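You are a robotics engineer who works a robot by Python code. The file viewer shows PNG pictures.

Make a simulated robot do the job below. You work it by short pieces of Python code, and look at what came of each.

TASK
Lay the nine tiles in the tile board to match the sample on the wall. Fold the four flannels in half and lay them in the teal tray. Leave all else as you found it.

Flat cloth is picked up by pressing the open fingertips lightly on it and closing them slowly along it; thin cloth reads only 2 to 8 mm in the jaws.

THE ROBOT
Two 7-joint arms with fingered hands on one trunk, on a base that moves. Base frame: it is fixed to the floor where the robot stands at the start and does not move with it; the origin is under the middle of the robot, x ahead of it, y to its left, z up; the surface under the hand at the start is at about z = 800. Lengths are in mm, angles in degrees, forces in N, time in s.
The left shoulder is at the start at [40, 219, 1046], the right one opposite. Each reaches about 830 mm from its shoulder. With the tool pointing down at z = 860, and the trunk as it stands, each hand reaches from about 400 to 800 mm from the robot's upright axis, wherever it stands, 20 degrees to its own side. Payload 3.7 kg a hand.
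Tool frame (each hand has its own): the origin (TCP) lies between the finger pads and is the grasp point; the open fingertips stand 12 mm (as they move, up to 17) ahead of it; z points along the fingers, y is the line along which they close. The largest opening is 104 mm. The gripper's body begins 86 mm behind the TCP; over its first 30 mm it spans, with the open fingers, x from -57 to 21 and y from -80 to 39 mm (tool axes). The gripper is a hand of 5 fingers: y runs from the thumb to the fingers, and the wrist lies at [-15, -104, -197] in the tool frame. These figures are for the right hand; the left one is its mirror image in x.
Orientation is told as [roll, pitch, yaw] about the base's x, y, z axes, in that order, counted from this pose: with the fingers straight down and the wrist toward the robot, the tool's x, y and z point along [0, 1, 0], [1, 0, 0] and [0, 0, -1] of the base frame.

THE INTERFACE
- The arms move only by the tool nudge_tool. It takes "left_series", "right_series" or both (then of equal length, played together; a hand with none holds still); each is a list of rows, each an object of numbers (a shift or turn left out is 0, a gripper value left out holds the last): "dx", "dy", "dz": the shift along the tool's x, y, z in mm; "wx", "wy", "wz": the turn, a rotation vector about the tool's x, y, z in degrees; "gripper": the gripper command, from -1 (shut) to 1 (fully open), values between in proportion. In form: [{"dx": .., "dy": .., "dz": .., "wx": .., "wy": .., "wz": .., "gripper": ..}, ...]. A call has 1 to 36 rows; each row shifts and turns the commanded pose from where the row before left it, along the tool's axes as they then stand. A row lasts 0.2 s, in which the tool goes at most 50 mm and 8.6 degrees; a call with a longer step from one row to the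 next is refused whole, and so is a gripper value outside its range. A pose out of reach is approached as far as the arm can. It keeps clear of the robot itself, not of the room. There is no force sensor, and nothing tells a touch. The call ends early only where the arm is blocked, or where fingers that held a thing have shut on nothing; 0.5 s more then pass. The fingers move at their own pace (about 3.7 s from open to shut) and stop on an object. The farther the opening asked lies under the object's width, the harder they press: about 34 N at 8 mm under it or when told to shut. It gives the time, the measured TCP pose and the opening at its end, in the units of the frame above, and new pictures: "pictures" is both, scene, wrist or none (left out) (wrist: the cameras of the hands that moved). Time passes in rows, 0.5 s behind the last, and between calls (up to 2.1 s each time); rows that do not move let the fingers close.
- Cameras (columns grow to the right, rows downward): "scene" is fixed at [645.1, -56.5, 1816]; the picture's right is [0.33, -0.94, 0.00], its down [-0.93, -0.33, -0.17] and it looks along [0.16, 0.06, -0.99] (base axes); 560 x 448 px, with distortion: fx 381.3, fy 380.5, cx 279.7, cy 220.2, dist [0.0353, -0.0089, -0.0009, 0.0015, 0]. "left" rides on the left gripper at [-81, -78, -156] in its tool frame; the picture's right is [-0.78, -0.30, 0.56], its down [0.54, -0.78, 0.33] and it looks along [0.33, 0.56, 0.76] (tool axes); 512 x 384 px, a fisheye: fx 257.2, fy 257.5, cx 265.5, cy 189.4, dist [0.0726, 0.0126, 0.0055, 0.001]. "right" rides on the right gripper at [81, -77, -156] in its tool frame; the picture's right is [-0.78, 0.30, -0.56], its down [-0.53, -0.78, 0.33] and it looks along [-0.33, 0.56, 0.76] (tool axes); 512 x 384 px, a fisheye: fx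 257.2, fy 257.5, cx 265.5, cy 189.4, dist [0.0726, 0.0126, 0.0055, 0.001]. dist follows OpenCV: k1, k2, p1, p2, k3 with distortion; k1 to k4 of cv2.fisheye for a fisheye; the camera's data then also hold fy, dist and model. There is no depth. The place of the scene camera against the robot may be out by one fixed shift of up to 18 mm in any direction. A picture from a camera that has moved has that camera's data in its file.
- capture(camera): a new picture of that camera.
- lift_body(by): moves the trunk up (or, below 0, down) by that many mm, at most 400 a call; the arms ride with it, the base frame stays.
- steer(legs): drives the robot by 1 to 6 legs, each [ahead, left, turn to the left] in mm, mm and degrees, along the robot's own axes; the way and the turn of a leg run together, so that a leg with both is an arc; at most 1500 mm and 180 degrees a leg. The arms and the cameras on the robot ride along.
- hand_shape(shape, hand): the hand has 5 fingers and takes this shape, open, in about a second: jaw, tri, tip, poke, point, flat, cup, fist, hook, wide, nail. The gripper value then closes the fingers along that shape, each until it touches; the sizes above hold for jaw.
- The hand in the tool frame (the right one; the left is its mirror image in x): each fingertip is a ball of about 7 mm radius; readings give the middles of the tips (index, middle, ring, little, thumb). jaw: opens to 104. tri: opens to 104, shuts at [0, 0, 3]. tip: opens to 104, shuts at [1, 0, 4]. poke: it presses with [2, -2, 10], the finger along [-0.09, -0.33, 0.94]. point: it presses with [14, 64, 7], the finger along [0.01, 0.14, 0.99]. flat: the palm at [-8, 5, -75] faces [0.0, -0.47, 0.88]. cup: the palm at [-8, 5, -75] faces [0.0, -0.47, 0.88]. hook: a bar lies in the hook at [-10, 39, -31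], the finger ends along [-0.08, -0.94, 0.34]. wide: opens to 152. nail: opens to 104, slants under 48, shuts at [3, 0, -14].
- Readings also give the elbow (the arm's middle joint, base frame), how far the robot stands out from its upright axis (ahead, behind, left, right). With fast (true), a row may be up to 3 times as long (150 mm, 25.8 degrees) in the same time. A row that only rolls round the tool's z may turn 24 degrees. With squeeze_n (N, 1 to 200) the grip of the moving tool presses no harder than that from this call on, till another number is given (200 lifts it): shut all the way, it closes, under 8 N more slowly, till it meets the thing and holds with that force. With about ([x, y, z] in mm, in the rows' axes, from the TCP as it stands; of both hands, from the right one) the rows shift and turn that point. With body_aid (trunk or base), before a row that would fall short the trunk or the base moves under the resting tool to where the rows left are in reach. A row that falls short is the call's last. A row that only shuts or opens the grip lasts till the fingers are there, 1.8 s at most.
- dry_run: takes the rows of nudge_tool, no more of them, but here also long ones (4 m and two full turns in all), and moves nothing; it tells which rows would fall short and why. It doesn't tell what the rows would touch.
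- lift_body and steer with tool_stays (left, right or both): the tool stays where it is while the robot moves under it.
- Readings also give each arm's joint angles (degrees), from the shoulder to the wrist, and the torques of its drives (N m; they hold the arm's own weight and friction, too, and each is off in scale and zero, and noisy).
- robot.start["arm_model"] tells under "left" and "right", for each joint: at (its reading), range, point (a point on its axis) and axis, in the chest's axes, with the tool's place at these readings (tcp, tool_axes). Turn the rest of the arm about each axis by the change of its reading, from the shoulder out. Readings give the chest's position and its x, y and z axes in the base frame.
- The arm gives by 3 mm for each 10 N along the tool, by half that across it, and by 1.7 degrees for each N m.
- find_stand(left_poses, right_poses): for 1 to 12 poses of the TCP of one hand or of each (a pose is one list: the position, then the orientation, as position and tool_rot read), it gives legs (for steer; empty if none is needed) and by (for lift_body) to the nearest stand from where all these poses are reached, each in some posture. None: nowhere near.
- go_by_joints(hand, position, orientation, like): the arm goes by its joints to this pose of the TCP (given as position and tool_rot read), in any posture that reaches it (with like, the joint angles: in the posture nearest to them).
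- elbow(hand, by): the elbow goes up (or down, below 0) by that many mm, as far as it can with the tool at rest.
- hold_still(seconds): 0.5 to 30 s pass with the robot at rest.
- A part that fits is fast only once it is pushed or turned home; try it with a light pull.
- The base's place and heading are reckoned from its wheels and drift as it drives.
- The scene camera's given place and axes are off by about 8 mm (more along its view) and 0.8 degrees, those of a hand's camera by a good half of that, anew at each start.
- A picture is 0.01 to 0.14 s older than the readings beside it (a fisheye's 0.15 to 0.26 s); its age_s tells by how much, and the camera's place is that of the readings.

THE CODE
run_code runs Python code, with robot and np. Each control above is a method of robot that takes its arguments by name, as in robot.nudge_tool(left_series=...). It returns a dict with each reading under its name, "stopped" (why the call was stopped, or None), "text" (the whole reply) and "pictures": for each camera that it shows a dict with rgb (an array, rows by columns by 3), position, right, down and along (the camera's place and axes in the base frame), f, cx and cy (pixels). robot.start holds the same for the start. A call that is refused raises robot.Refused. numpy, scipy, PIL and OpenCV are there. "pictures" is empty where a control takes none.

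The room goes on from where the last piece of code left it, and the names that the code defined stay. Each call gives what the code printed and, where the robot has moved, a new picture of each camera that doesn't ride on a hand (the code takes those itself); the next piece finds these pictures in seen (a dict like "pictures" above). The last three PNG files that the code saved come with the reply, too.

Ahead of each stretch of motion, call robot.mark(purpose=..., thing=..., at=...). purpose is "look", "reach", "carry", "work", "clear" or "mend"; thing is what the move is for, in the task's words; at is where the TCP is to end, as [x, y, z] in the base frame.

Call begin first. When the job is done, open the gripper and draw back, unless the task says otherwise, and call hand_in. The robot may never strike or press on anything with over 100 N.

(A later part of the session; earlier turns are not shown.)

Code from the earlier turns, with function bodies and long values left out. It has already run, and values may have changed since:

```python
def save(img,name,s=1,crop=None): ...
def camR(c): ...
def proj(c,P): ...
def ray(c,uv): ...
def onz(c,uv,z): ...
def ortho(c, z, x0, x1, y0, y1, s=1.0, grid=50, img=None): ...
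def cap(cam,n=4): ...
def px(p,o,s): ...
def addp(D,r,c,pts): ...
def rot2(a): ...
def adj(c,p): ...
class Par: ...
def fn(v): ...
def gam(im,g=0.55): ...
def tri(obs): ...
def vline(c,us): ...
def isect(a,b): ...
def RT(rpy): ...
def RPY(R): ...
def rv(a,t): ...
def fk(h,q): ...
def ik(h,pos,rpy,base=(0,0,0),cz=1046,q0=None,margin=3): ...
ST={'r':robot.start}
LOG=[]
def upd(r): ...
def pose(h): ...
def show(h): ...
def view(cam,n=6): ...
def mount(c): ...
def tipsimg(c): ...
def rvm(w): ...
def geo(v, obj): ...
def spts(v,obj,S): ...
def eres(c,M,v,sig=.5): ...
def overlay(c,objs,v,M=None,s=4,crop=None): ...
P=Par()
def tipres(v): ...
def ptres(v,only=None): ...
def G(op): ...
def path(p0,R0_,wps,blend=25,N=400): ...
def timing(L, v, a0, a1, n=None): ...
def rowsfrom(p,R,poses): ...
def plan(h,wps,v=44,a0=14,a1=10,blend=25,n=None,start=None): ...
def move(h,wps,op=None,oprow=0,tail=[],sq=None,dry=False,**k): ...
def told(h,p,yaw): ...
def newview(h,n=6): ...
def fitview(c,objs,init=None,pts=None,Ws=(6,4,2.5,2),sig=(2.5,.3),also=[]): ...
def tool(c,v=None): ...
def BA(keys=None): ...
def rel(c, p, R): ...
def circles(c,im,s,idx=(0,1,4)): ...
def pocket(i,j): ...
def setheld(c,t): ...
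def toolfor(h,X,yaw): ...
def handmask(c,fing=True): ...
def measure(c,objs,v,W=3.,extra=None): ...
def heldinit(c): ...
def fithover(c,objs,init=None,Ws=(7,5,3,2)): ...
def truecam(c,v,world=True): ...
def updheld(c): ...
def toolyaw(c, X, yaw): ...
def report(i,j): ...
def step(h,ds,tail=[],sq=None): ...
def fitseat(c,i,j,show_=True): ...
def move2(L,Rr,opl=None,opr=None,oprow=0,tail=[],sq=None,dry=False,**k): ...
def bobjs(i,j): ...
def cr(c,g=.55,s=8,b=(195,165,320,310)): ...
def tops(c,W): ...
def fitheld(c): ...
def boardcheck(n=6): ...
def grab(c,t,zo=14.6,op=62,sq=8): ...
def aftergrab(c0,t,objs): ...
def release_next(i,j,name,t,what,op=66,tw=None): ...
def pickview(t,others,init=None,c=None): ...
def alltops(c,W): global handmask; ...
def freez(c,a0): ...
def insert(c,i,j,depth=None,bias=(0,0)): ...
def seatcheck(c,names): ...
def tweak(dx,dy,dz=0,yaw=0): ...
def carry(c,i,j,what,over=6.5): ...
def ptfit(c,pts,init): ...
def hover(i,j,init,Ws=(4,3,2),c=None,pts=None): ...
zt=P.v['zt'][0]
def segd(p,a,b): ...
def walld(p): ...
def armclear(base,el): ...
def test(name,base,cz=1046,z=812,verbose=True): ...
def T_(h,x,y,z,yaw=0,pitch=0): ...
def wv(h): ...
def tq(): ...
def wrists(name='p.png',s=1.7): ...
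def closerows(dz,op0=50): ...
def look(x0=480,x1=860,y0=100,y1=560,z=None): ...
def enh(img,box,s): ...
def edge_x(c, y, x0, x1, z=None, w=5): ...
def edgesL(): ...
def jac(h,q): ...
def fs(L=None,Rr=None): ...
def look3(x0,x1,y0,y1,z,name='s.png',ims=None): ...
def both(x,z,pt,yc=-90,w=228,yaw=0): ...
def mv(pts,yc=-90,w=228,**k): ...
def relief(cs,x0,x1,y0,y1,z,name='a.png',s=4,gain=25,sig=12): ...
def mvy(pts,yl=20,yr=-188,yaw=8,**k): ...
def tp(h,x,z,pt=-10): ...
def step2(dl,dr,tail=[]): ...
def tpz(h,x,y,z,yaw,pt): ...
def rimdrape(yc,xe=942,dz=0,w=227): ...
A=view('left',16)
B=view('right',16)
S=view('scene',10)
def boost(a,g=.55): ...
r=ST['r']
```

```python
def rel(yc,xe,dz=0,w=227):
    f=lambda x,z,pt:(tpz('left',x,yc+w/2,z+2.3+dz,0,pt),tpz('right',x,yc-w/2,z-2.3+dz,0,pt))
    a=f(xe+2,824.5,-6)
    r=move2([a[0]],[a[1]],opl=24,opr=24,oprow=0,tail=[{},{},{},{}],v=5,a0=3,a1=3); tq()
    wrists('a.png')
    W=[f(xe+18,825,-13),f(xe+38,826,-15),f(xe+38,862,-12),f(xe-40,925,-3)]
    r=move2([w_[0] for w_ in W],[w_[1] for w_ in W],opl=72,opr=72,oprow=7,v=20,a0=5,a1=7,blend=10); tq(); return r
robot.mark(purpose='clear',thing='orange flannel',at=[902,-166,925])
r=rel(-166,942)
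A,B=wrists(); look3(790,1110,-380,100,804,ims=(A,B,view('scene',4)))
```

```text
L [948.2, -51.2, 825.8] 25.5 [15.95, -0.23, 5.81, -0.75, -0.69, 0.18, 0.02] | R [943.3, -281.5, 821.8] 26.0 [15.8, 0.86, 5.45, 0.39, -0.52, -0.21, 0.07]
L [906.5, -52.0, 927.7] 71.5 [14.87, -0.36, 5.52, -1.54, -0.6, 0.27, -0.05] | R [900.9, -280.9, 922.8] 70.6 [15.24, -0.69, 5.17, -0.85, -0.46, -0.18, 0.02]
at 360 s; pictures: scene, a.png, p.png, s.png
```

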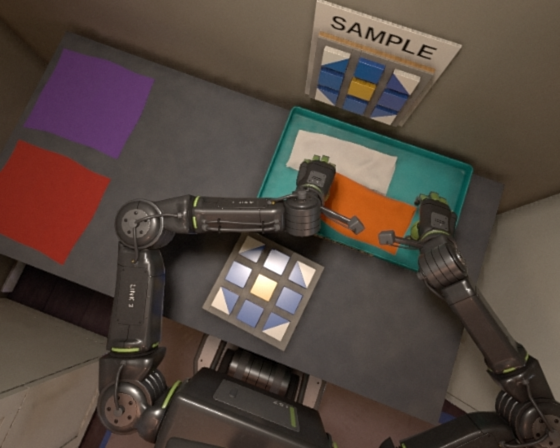

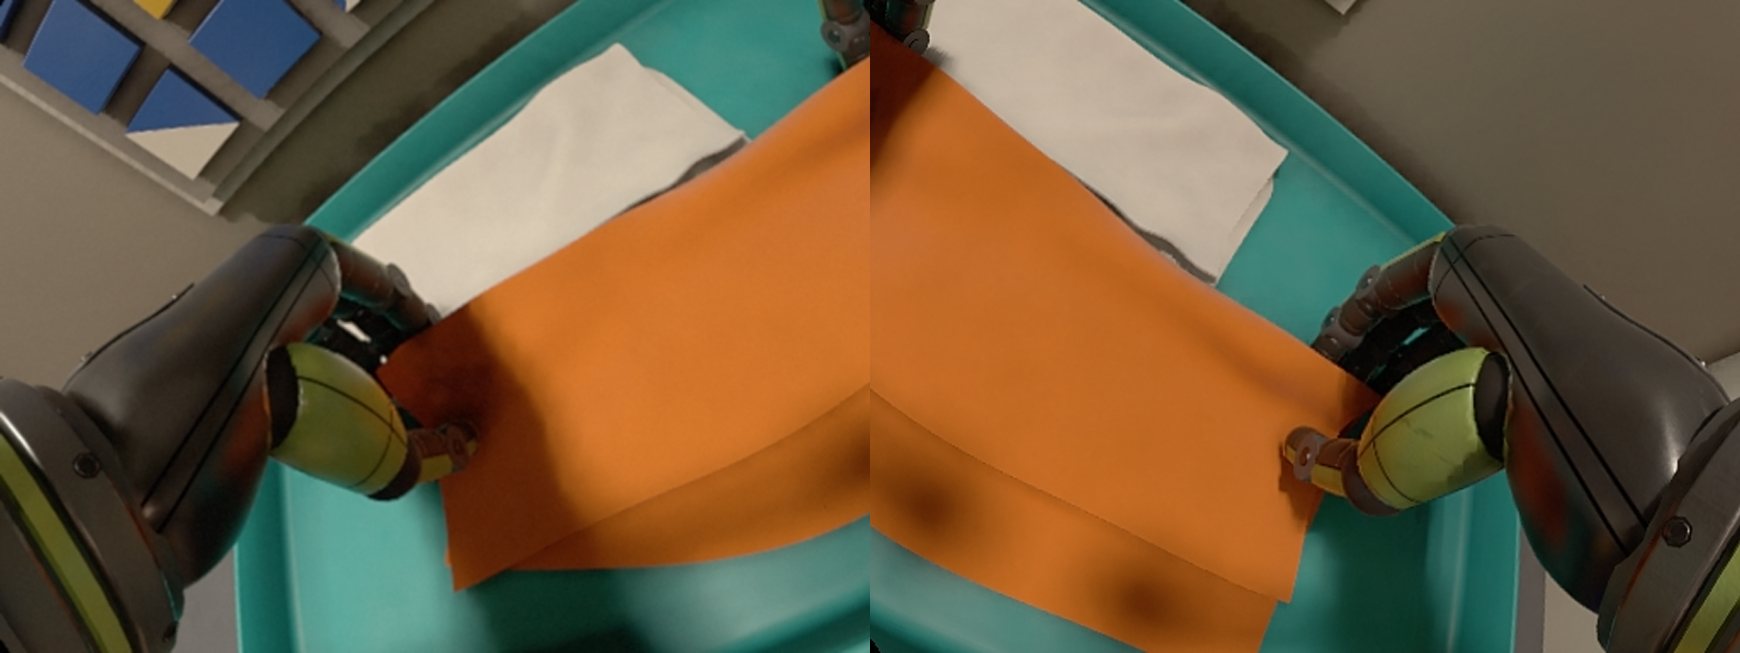

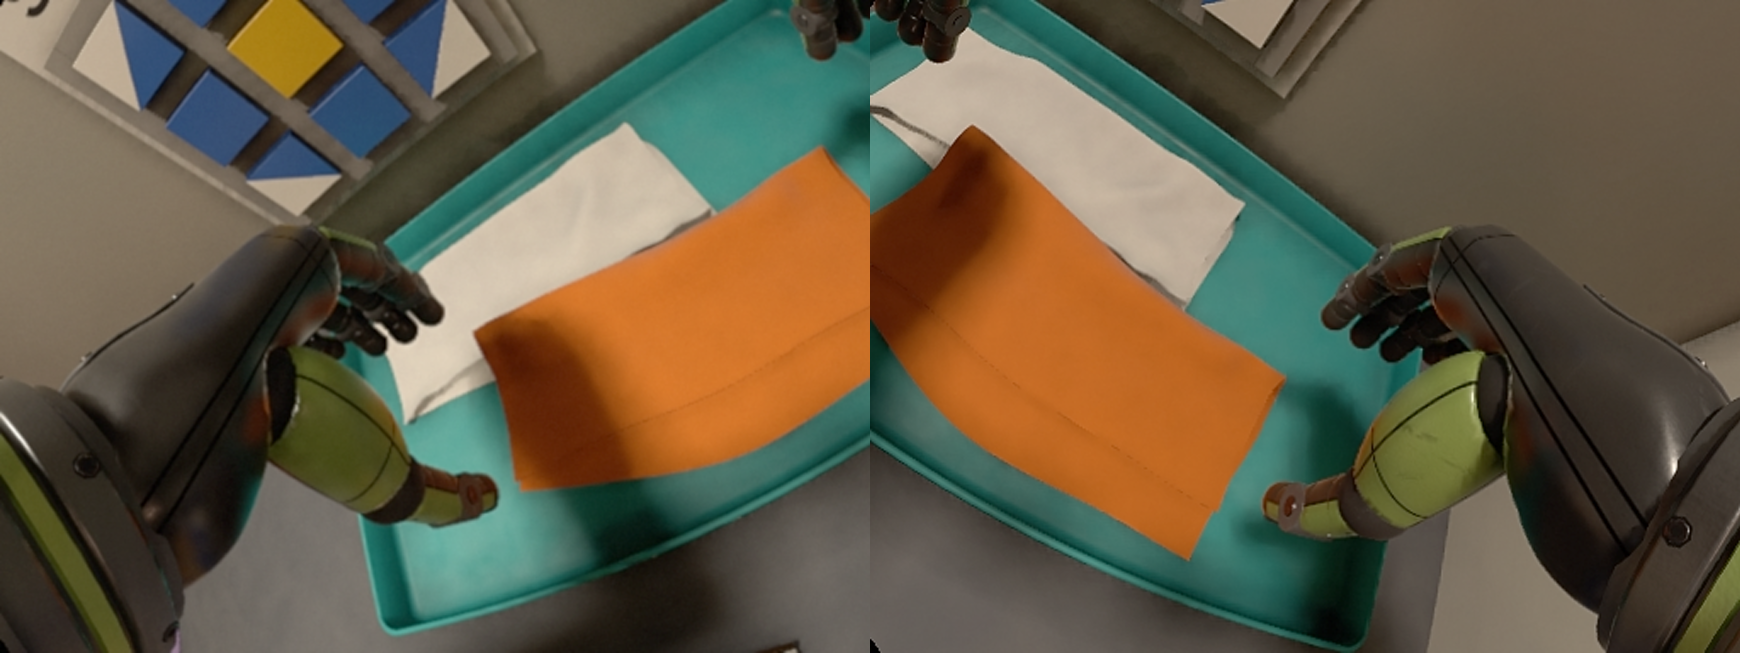

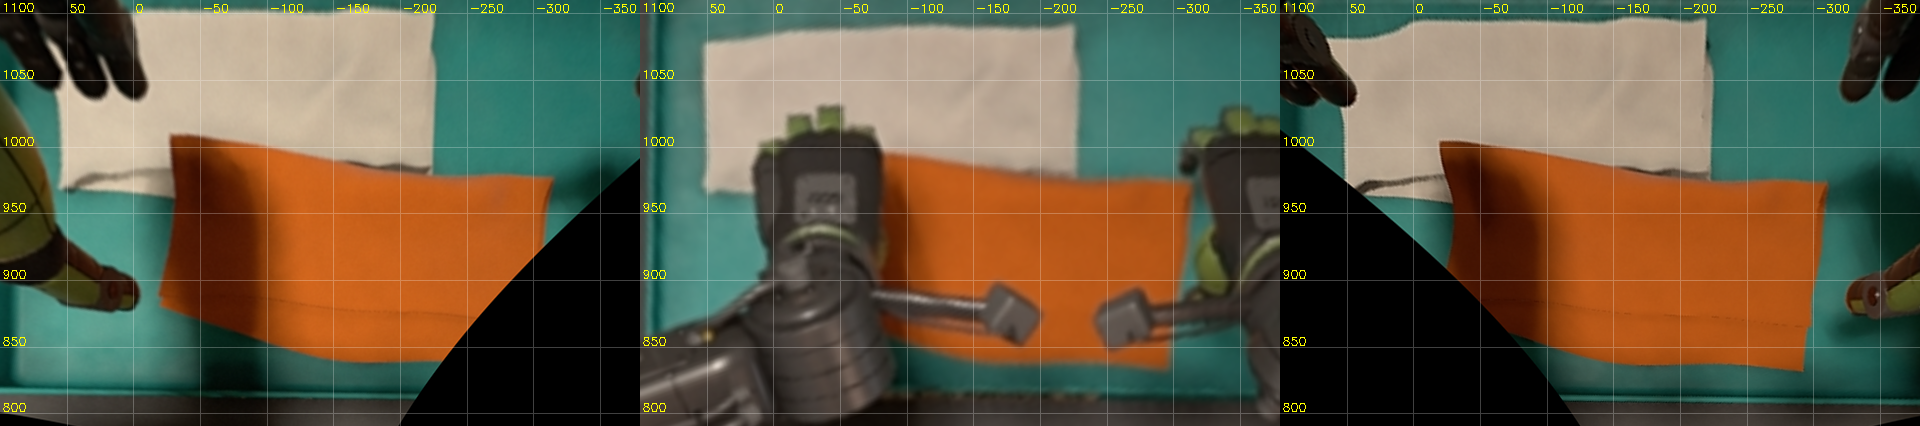

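```python
S=view('scene',12)
save(ortho(truecam(S,P.v),zt+1,490,1130,440,820,2.4),'s.png')
for y in (513,530,630,725,741): print(y,'purple',edge_x(S,y,812,860,zt+1),edge_x(S,y,1060,1115,zt+1),'red',edge_x(S,y,500,560,zt+1),edge_x(S,y,755,812,zt+1))
qL=ST['r']['left_joint angles'];qR=ST['r']['right_joint angles']
for b in ((390,330,0),(367,315,10),(400,311,10),(385,325,8)): test('purple',b)
```

```text
513 purple 831.8 1084.5 red 520.5 775.0
530 purple 833.5 1083.8 red 523.0 775.5
630 purple 837.5 1092.5 red 535.5 791.0
725 purple 836.0 1085.5 red 529.5 790.5
741 purple 834.0 1084.8 red 523.8 791.5
purple (390, 330, 0) 1046 L 0.0 [ 85.  67. -91.  87.  74. -50.  25.] elb [ 568.  834. 1035.] clr 251 base 47 | R 3.6 [  85.  -18.  -90.   51. -130.   75. -106.] [ 722.  228. 1020.]
purple (367, 315, 10) 1046 L 0.2 [ 84.  46. -88.  67.  79. -51.  13.] elb [ 558.  790. 1025.] clr 194 base 40 | R 0.0 [  88.   -9.  -96.   52. -124.   75. -102.] [ 735.  228. 1036.]
purple (400, 311, 10) 1046 L 0.1 [ 85.  53. -89.  77.  77. -51.  18.] elb [ 561.  806. 1029.] clr 226 base 67 | R 0.2 [  89.   -7.  -96.   61. -125.   79.  -95.] [ 772.  216. 1039.]
purple (385, 325, 8) 1046 L 0.1 [ 85.  53. -89.  76.  76. -51.  20.] elb [ 563.  815. 1029.] clr 216 base 47 | R 0.0 [  89.   -8.  -96.   58. -125.   76.  -99.] [ 751.  222. 1038.]
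at 360 s; pictures: s.png
```

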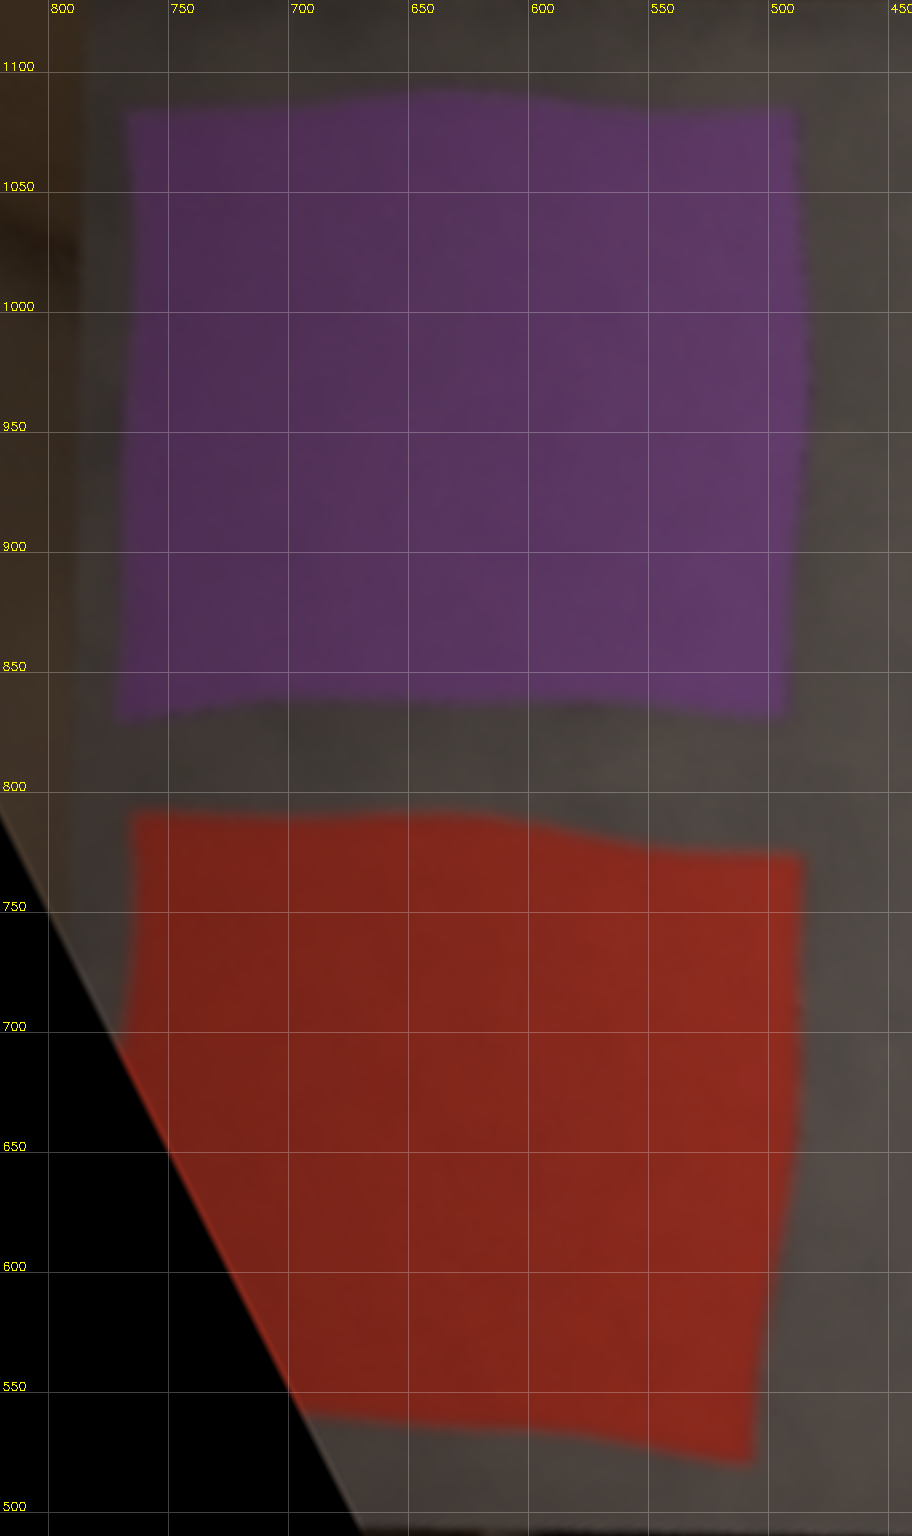

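```python
print(ST['r']['robot x, y, heading'],ST['r']['stands out'],[l['stands out'] for l in LOG[:4]])
for pt in (0,-5,-10,-20):
    for dx in (0,-40,-80):
        print(pt,dx,fs([[959+dx,741,812,0,pt,0]],[[958+dx,513,812,0,pt,0]]))
print('red',fs([[663,745,812,0,0,-3.3]],[[650,519,812,0,0,-3.3]]))
c=dict(robot.start['pictures']['scene']); 
save(gam(c['rgb'],.6),'a.png',2.5)
for b in ((385,260,15),(385,240,20),(380,280,12),(390,220,20)): test('purple',b)
```

```text
[337.1, -73.5, -0.6] [640.0, 410.0, 370.0, 510.0] [[640.0, 400.0, 470.0, 510.0], [640.0, 400.0, 470.0, 510.0], [640.0, 400.0, 470.0, 510.0], [790.0, 400.0, 320.0, 510.0]]
0 0 legs: [[150.0, 450.0, 0.0], [0.0, 0.0, 15.0]] by: 100.0
0 -40 legs: [[150.0, 375.0, 0.0], [0.0, 0.0, 15.0]] by: 100.0
0 -80 legs: [[75.0, 375.0, 0.0], [0.0, 0.0, 15.0]] by: 0.0
-5 0 legs: [[150.0, 450.0, 0.0], [0.0, 0.0, 15.0]] by: 100.0
-5 -40 legs: [[75.0, 375.0, 0.0], [0.0, 0.0, 15.0]] by: 0.0
-5 -80 legs: [[75.0, 375.0, 0.0], [0.0, 0.0, 15.0]] by: 0.0
-10 0 legs: [[150.0, 375.0, 0.0], [0.0, 0.0, 15.0]] by: 100.0
-10 -40 legs: [[75.0, 375.0, 0.0], [0.0, 0.0, 15.0]] by: 0.0
-10 -80 legs: [[75.0, 375.0, 0.0], [0.0, 0.0, 15.0]] by: 0.0
-20 0 legs: [[150.0, 375.0, 0.0], [0.0, 0.0, 15.0]] by: 100.0
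-20 -40 legs: [[75.0, 375.0, 0.0], [0.0, 0.0, 15.0]] by: 0.0
-20 -80 legs: [[75.0, 375.0, 0.0]] by: 0.0
red legs: [[75.0, 375.0, 0.0], [0.0, 0.0, 15.0]] by: 0.0
purple (385, 260, 15) 1046 L 0.0 [ 84.  41. -85.  56.  86. -51.  -1.] elb [ 557.  733. 1021.] clr 216 base 93 | R 0.1 [  88.  -12.  -96.   47. -124.   77.  -99.] [ 750.  222. 1035.]
purple (385, 240, 20) 1046 L 0.1 [ 83.  30. -82.  41.  90. -53. -12.] elb [ 564.  688. 1017.] clr 213 base 108 | R 0.1 [  88.   -9.  -96.   48. -124.   78.  -97.] [ 764.  217. 1036.]
purple (380, 280, 12) 1046 L 0.1 [ 84.  46. -87.  62.  83. -50.   6.] elb [ 557.  760. 1024.] clr 212 base 75 | R 0.1 [  88.  -13.  -96.   48. -124.   75. -101.] [ 741.  225. 1035.]
purple (390, 220, 20) 1046 L 0.3 [ 83.  30. -81.  37.  92. -53. -17.] elb [ 570.  667. 1017.] clr 227 base 127 | R 0.1 [  88.  -14.  -96.   41. -124.   77.  -99.] [ 752.  221. 1034.]
at 360 s; pictures: scene, a.png
```

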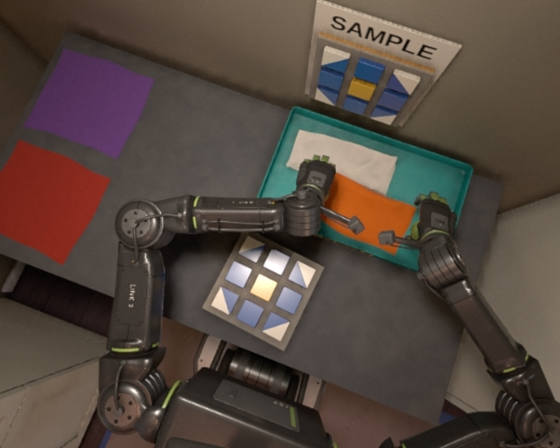

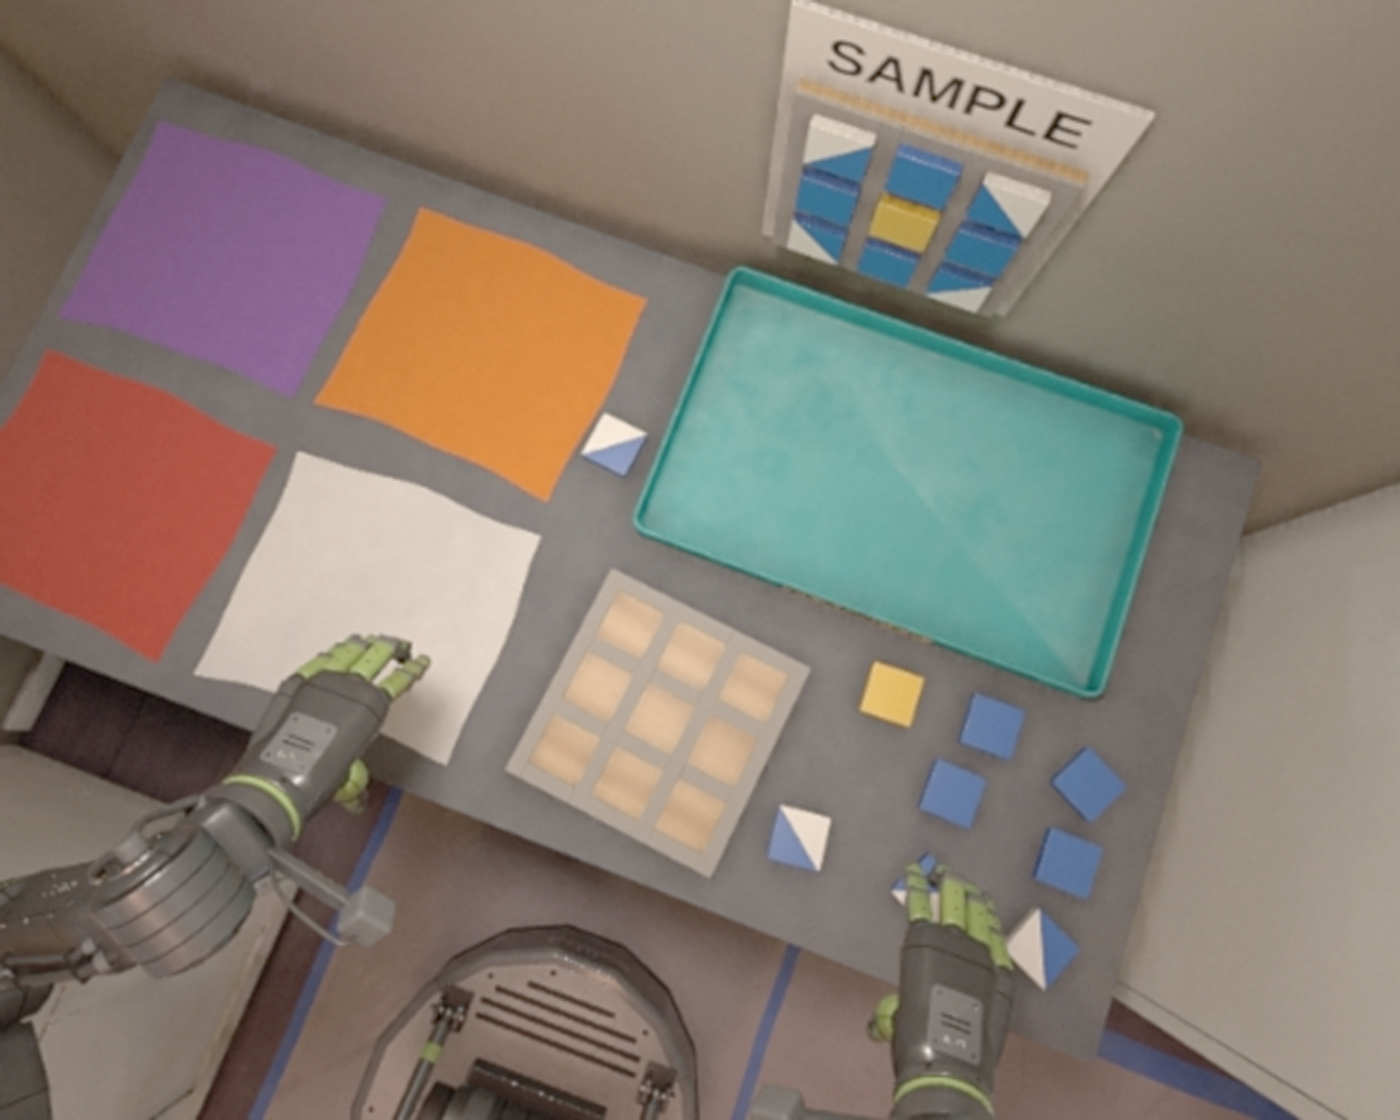

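```python
robot.mark(purpose='reach',thing='purple flannel',at=[958,627,850])
r=upd(robot.steer(legs=[[78,358,14]])); print(r['robot x, y, heading'],r['left_elbow'],r['right_elbow']); tq()
A,B,S=look3(780,1140,440,830,zt+1)
b=r['robot x, y, heading']; qL=r['left_joint angles'];qR=r['right_joint angles']; _=test('purple',b)
```

```text
[370.3, 294.5, 13.5] [630.0, 674.2, 1089.0] [728.0, -76.0, 1086.0]
L [920.6, 450.4, 927.6] 71.5 [15.0, -0.36, 5.47, -0.91, -0.74, 0.23, 0.04] | R [970.3, 226.8, 922.6] 70.6 [14.84, 0.11, 5.28, -0.4, -0.57, -0.25, 0.08]
purple [370.3, 294.5, 13.5] 1046 L 0.1 [ 84.  41. -86.  59.  82. -51.   6.] elb [ 557.  762. 1022.] clr 191 base 58 | R 0.0 [  88.   -8.  -96.   52. -124.   76. -100.] [ 746.  224. 1036.]
at 363 s; pictures: scene, s.png
```

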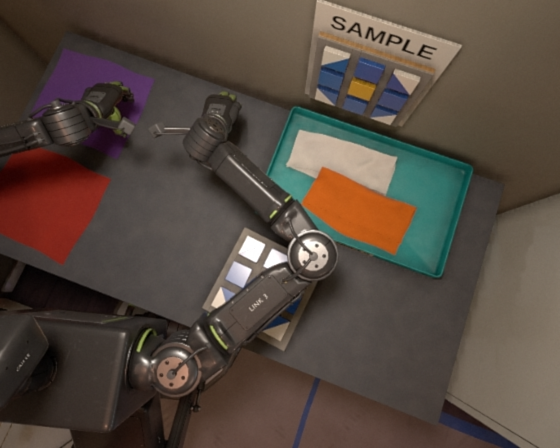

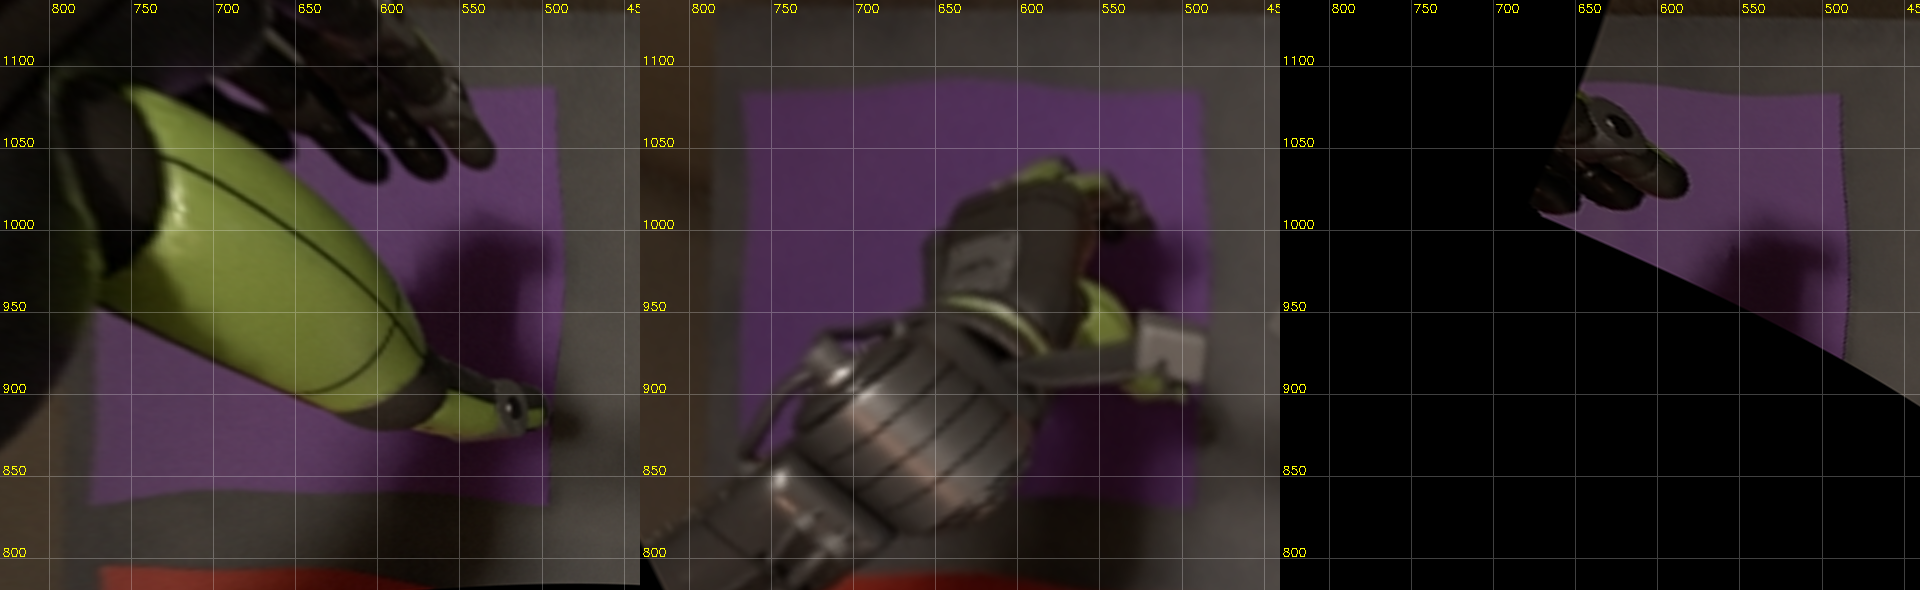

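```python
Lw=[tpz('left',940,700,905,2,-1),tpz('left',948,743,855,0,-.7),tpz('left',948,743,811,0,-.7)]
Rw=[tpz('right',948,472,900,2,-1),tpz('right',943.5,513.5,851,0,-1),tpz('right',943.5,513.5,806,0,-1)]
move2(Lw,Rw,opl=60,opr=60,v=36,a0=10,a1=4,dry=True)
```

```text
15 every row is in reach
left fingertips at the last pose, as now bent (base frame): [[994.0, 737.0, 808.0], [995.0, 754.0, 808.0], [996.0, 771.0, 811.0], [997.0, 786.0, 826.0], [908.0, 743.0, 807.0]]
right fingertips at the last pose, as now bent (base frame): [[986.0, 518.0, 803.0], [986.0, 501.0, 803.0], [987.0, 484.0, 807.0], [987.0, 469.0, 820.0], [899.0, 512.0, 802.0]]
at 363 s; pictures: scene
```

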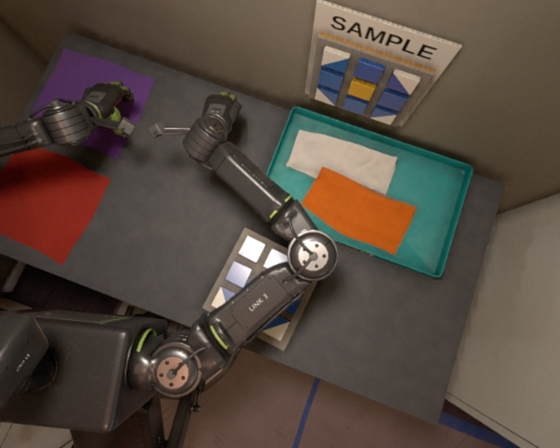

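```python
robot.mark(purpose='reach',thing='purple flannel',at=[945,627,811])
r=move2(Lw,Rw,opl=60,opr=60,v=36,a0=10,a1=4); tq(); print(r['left_tool_rot'],r['right_tool_rot'],r['left_elbow'])
A,B=wrists(); look3(780,1140,440,830,zt+1,ims=(A,B,view('scene',4)))
print([edge_x(A,y,1060,1110) for y in (740,630)],[edge_x(B,y,1060,1110) for y in (515,630)],edge_x(A,660,825,860),edge_x(B,610,825,860))
```

```text
L [952.1, 744.4, 814.4] 59.1 [13.23, 0.67, 3.55, 0.05, 0.16, 0.24, -0.11] | R [941.5, 513.2, 809.0] 58.9 [14.98, -0.17, 2.46, 0.11, -0.17, 0.13, -0.05]
[-0.1, -0.9, -0.1] [0.3, -1.0, 0.0] [550.2, 767.0, 1015.0]
[1086.2, 1093.0] [1080.5, 1088.8] 839.0 837.5
at 366 s; pictures: scene, p.png, s.png
```

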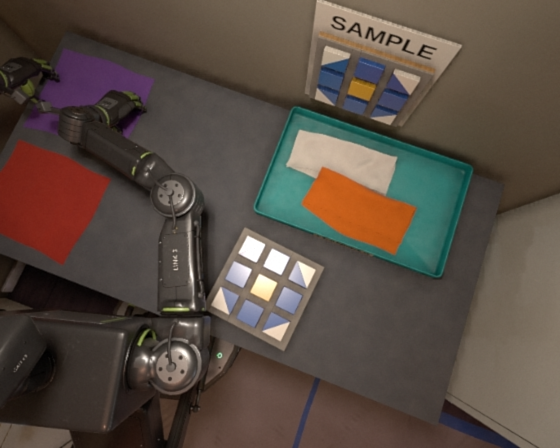

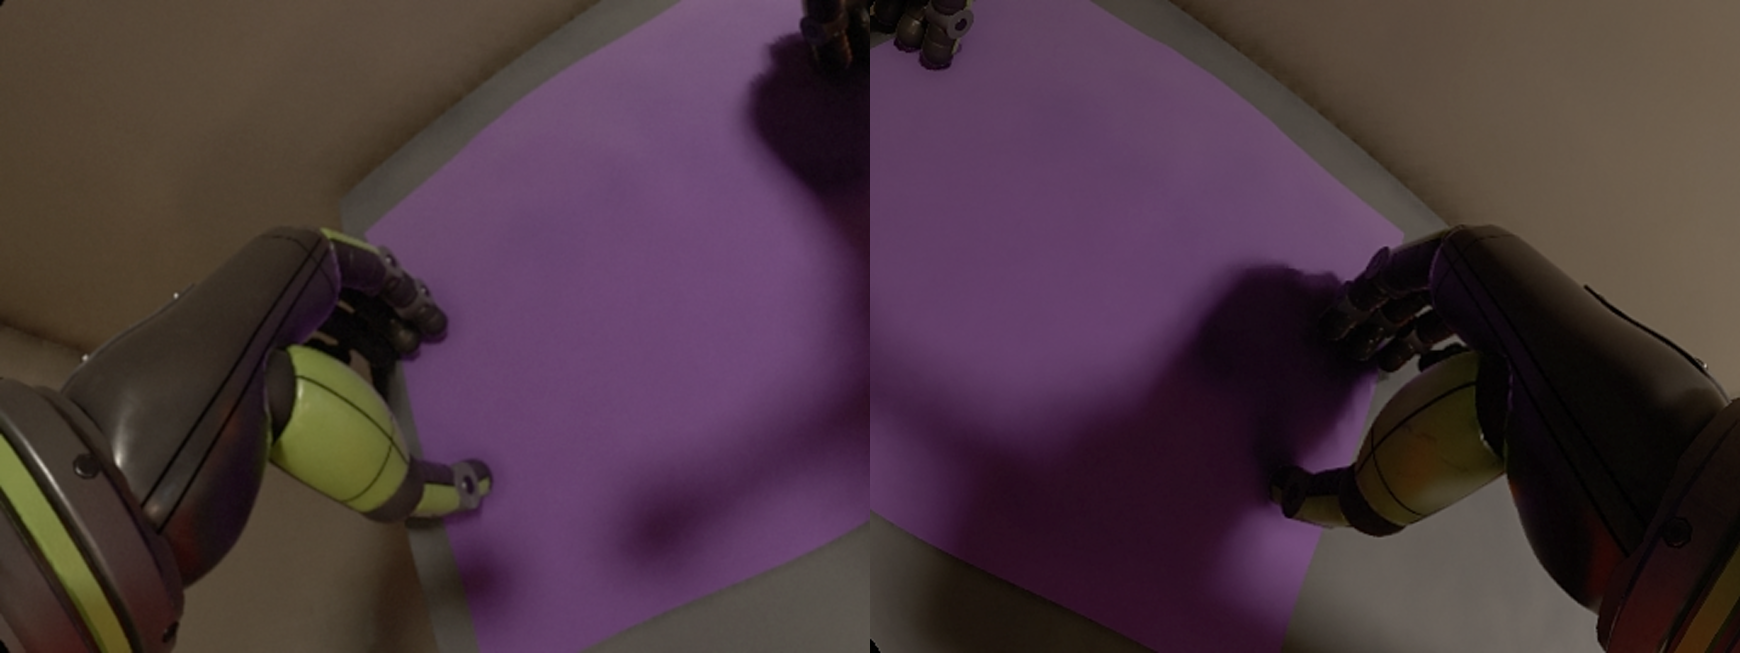

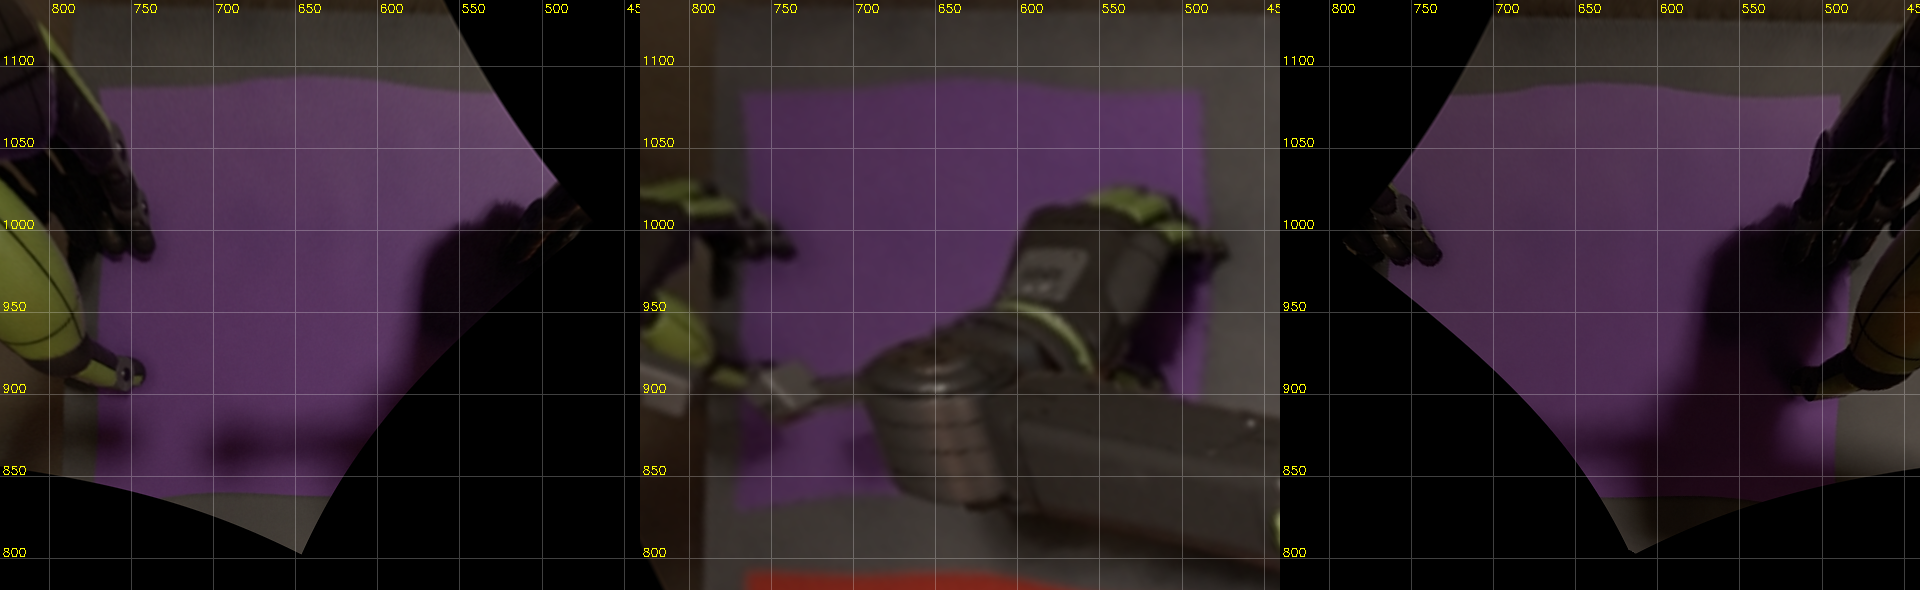

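```python
robot.mark(purpose='work',thing='purple flannel (pinch the fold line)',at=[945,627,811])
r=upd(robot.nudge_tool(left_series=[{'dz':.4},{'gripper':-1},{},{}],right_series=[{'dz':.8},{'gripper':-1},{},{}])); tq(); show('left'); show('right')
A,B=wrists(); look3(780,1140,440,830,zt+1,ims=(A,B,view('scene',4)))
```

```text
STOPPED stopped in row 2 (left hand): the held thing left the tool; the commanded pose is now the measured one
L [954.0, 743.8, 815.9] 0.0 [13.03, 1.67, 4.14, 0.11, 0.11, 0.17, 0.0] | R [941.8, 512.9, 807.5] 0.0 [16.57, 0.15, 3.23, 0.61, -0.32, -0.25, 0.17]
left t 369.7 [954.0, 743.8, 815.9] [-0.1, -1.5, -0.2] open 0.0 
  tips [[-5.7, 0.9, 4.2], [11.2, 7.9, 4.5], [26.8, -1.1, 0.9], [43.2, 1.7, -11.4], [2.9, -5.3, 3.0]] 
  q [82.5, 43.0, -82.1, 62.4, 79.4, -51.6, 7.1] tq [13.03, 1.67, 4.14, 0.11, 0.11, 0.17, 0.0] elb [549.0, 767.0, 1014.9]
right t 369.7 [941.8, 512.9, 807.5] [0.1, -1.1, 0.0] open 0.0 
  tips [[6.5, -4.0, 2.0], [-9.6, -0.6, 1.6], [-27.4, -0.1, 0.6], [-42.9, 2.0, -11.9], [-3.1, -5.8, -0.2]] 
  q [87.7, -6.7, -94.8, 57.6, -127.6, 78.3, -96.4] tq [16.57, 0.15, 3.23, 0.61, -0.32, -0.25, 0.17] elb [750.0, 215.1, 1030.1]
at 371 s; pictures: scene, p.png, s.png
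```

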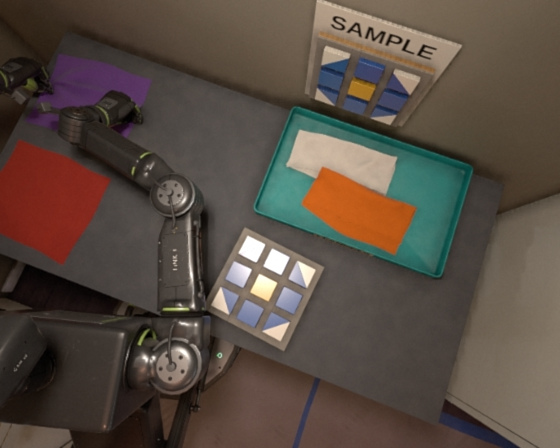

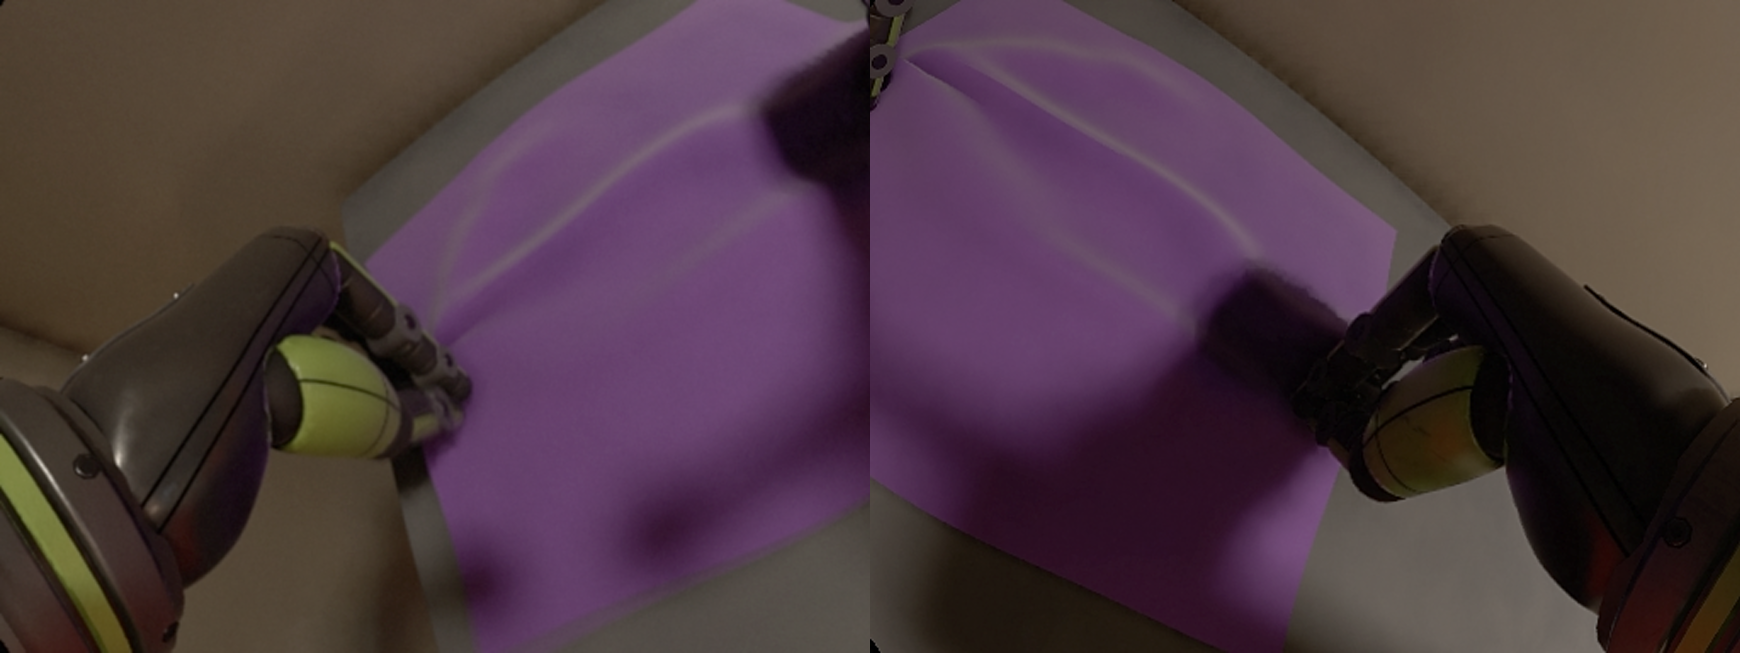

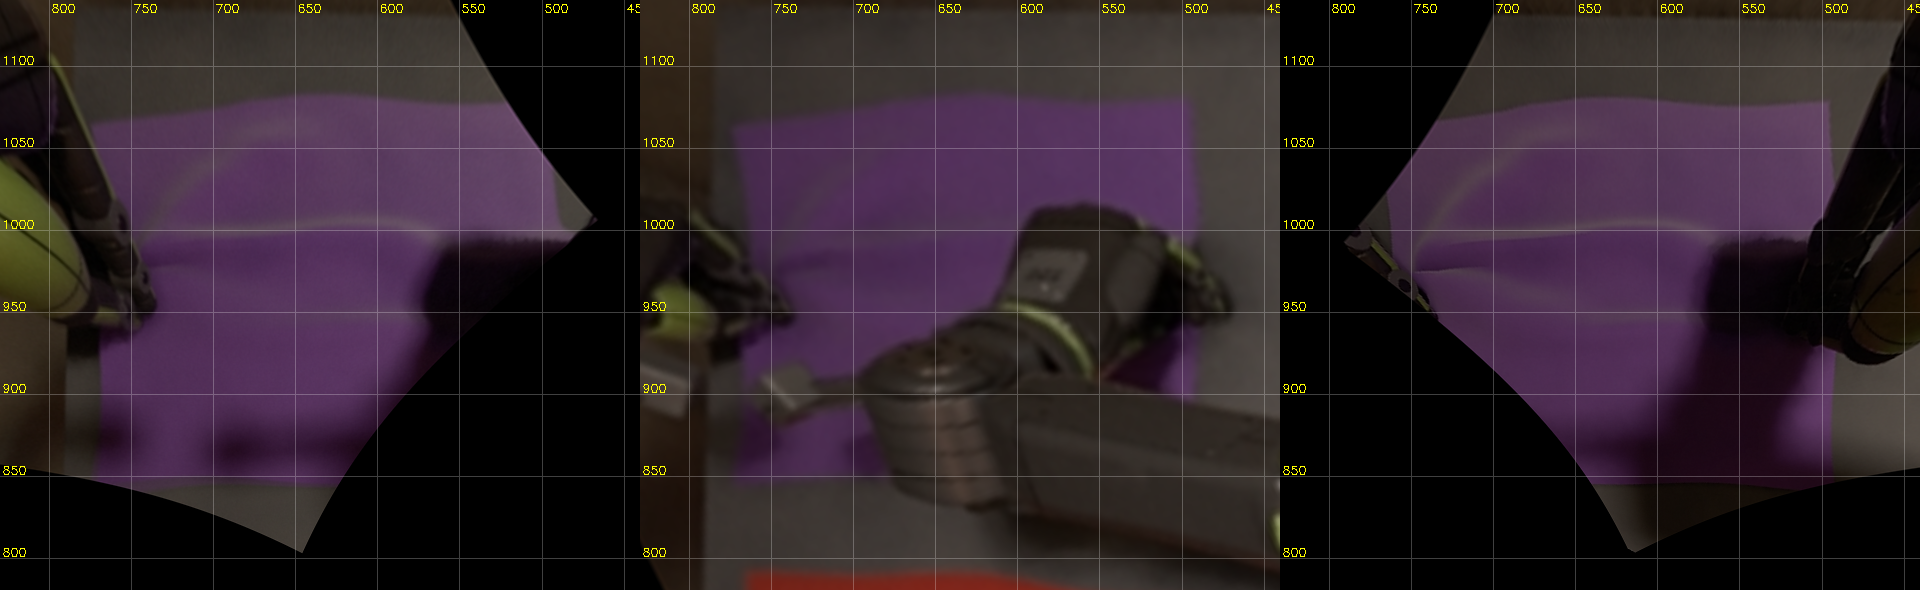

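```python
robot.mark(purpose='mend',thing='purple flannel',at=[955,627,842])
up=[{'dz':-8},{'dz':-13,'gripper':G(72)},{'dz':-7,'dy':6},{'dy':4},{},{},{},{},{},{}]
r=upd(robot.nudge_tool(left_series=up,right_series=up)); tq()
upd(robot.hold_still(seconds=.8))
A,B=wrists(); look3(780,1140,440,830,zt+1,ims=(A,B,view('scene',4)))
A=view('left',16);B=view('right',16); save(np.concatenate([boost(enh(A['rgb'],(180,60,400,380),3.5),.9),boost(enh(B['rgb'],(0,0,330,320),3.5),.9)],1),'a.png')
```

```text
L [962.9, 743.2, 842.2] 71.1 [16.77, 0.51, 5.18, 0.04, -0.05, 0.77, 0.06] | R [950.9, 512.7, 834.3] 71.3 [17.68, 0.33, 3.25, -0.31, -0.67, -0.07, 0.05]
at 374 s; pictures: scene, p.png, s.png, a.png
```

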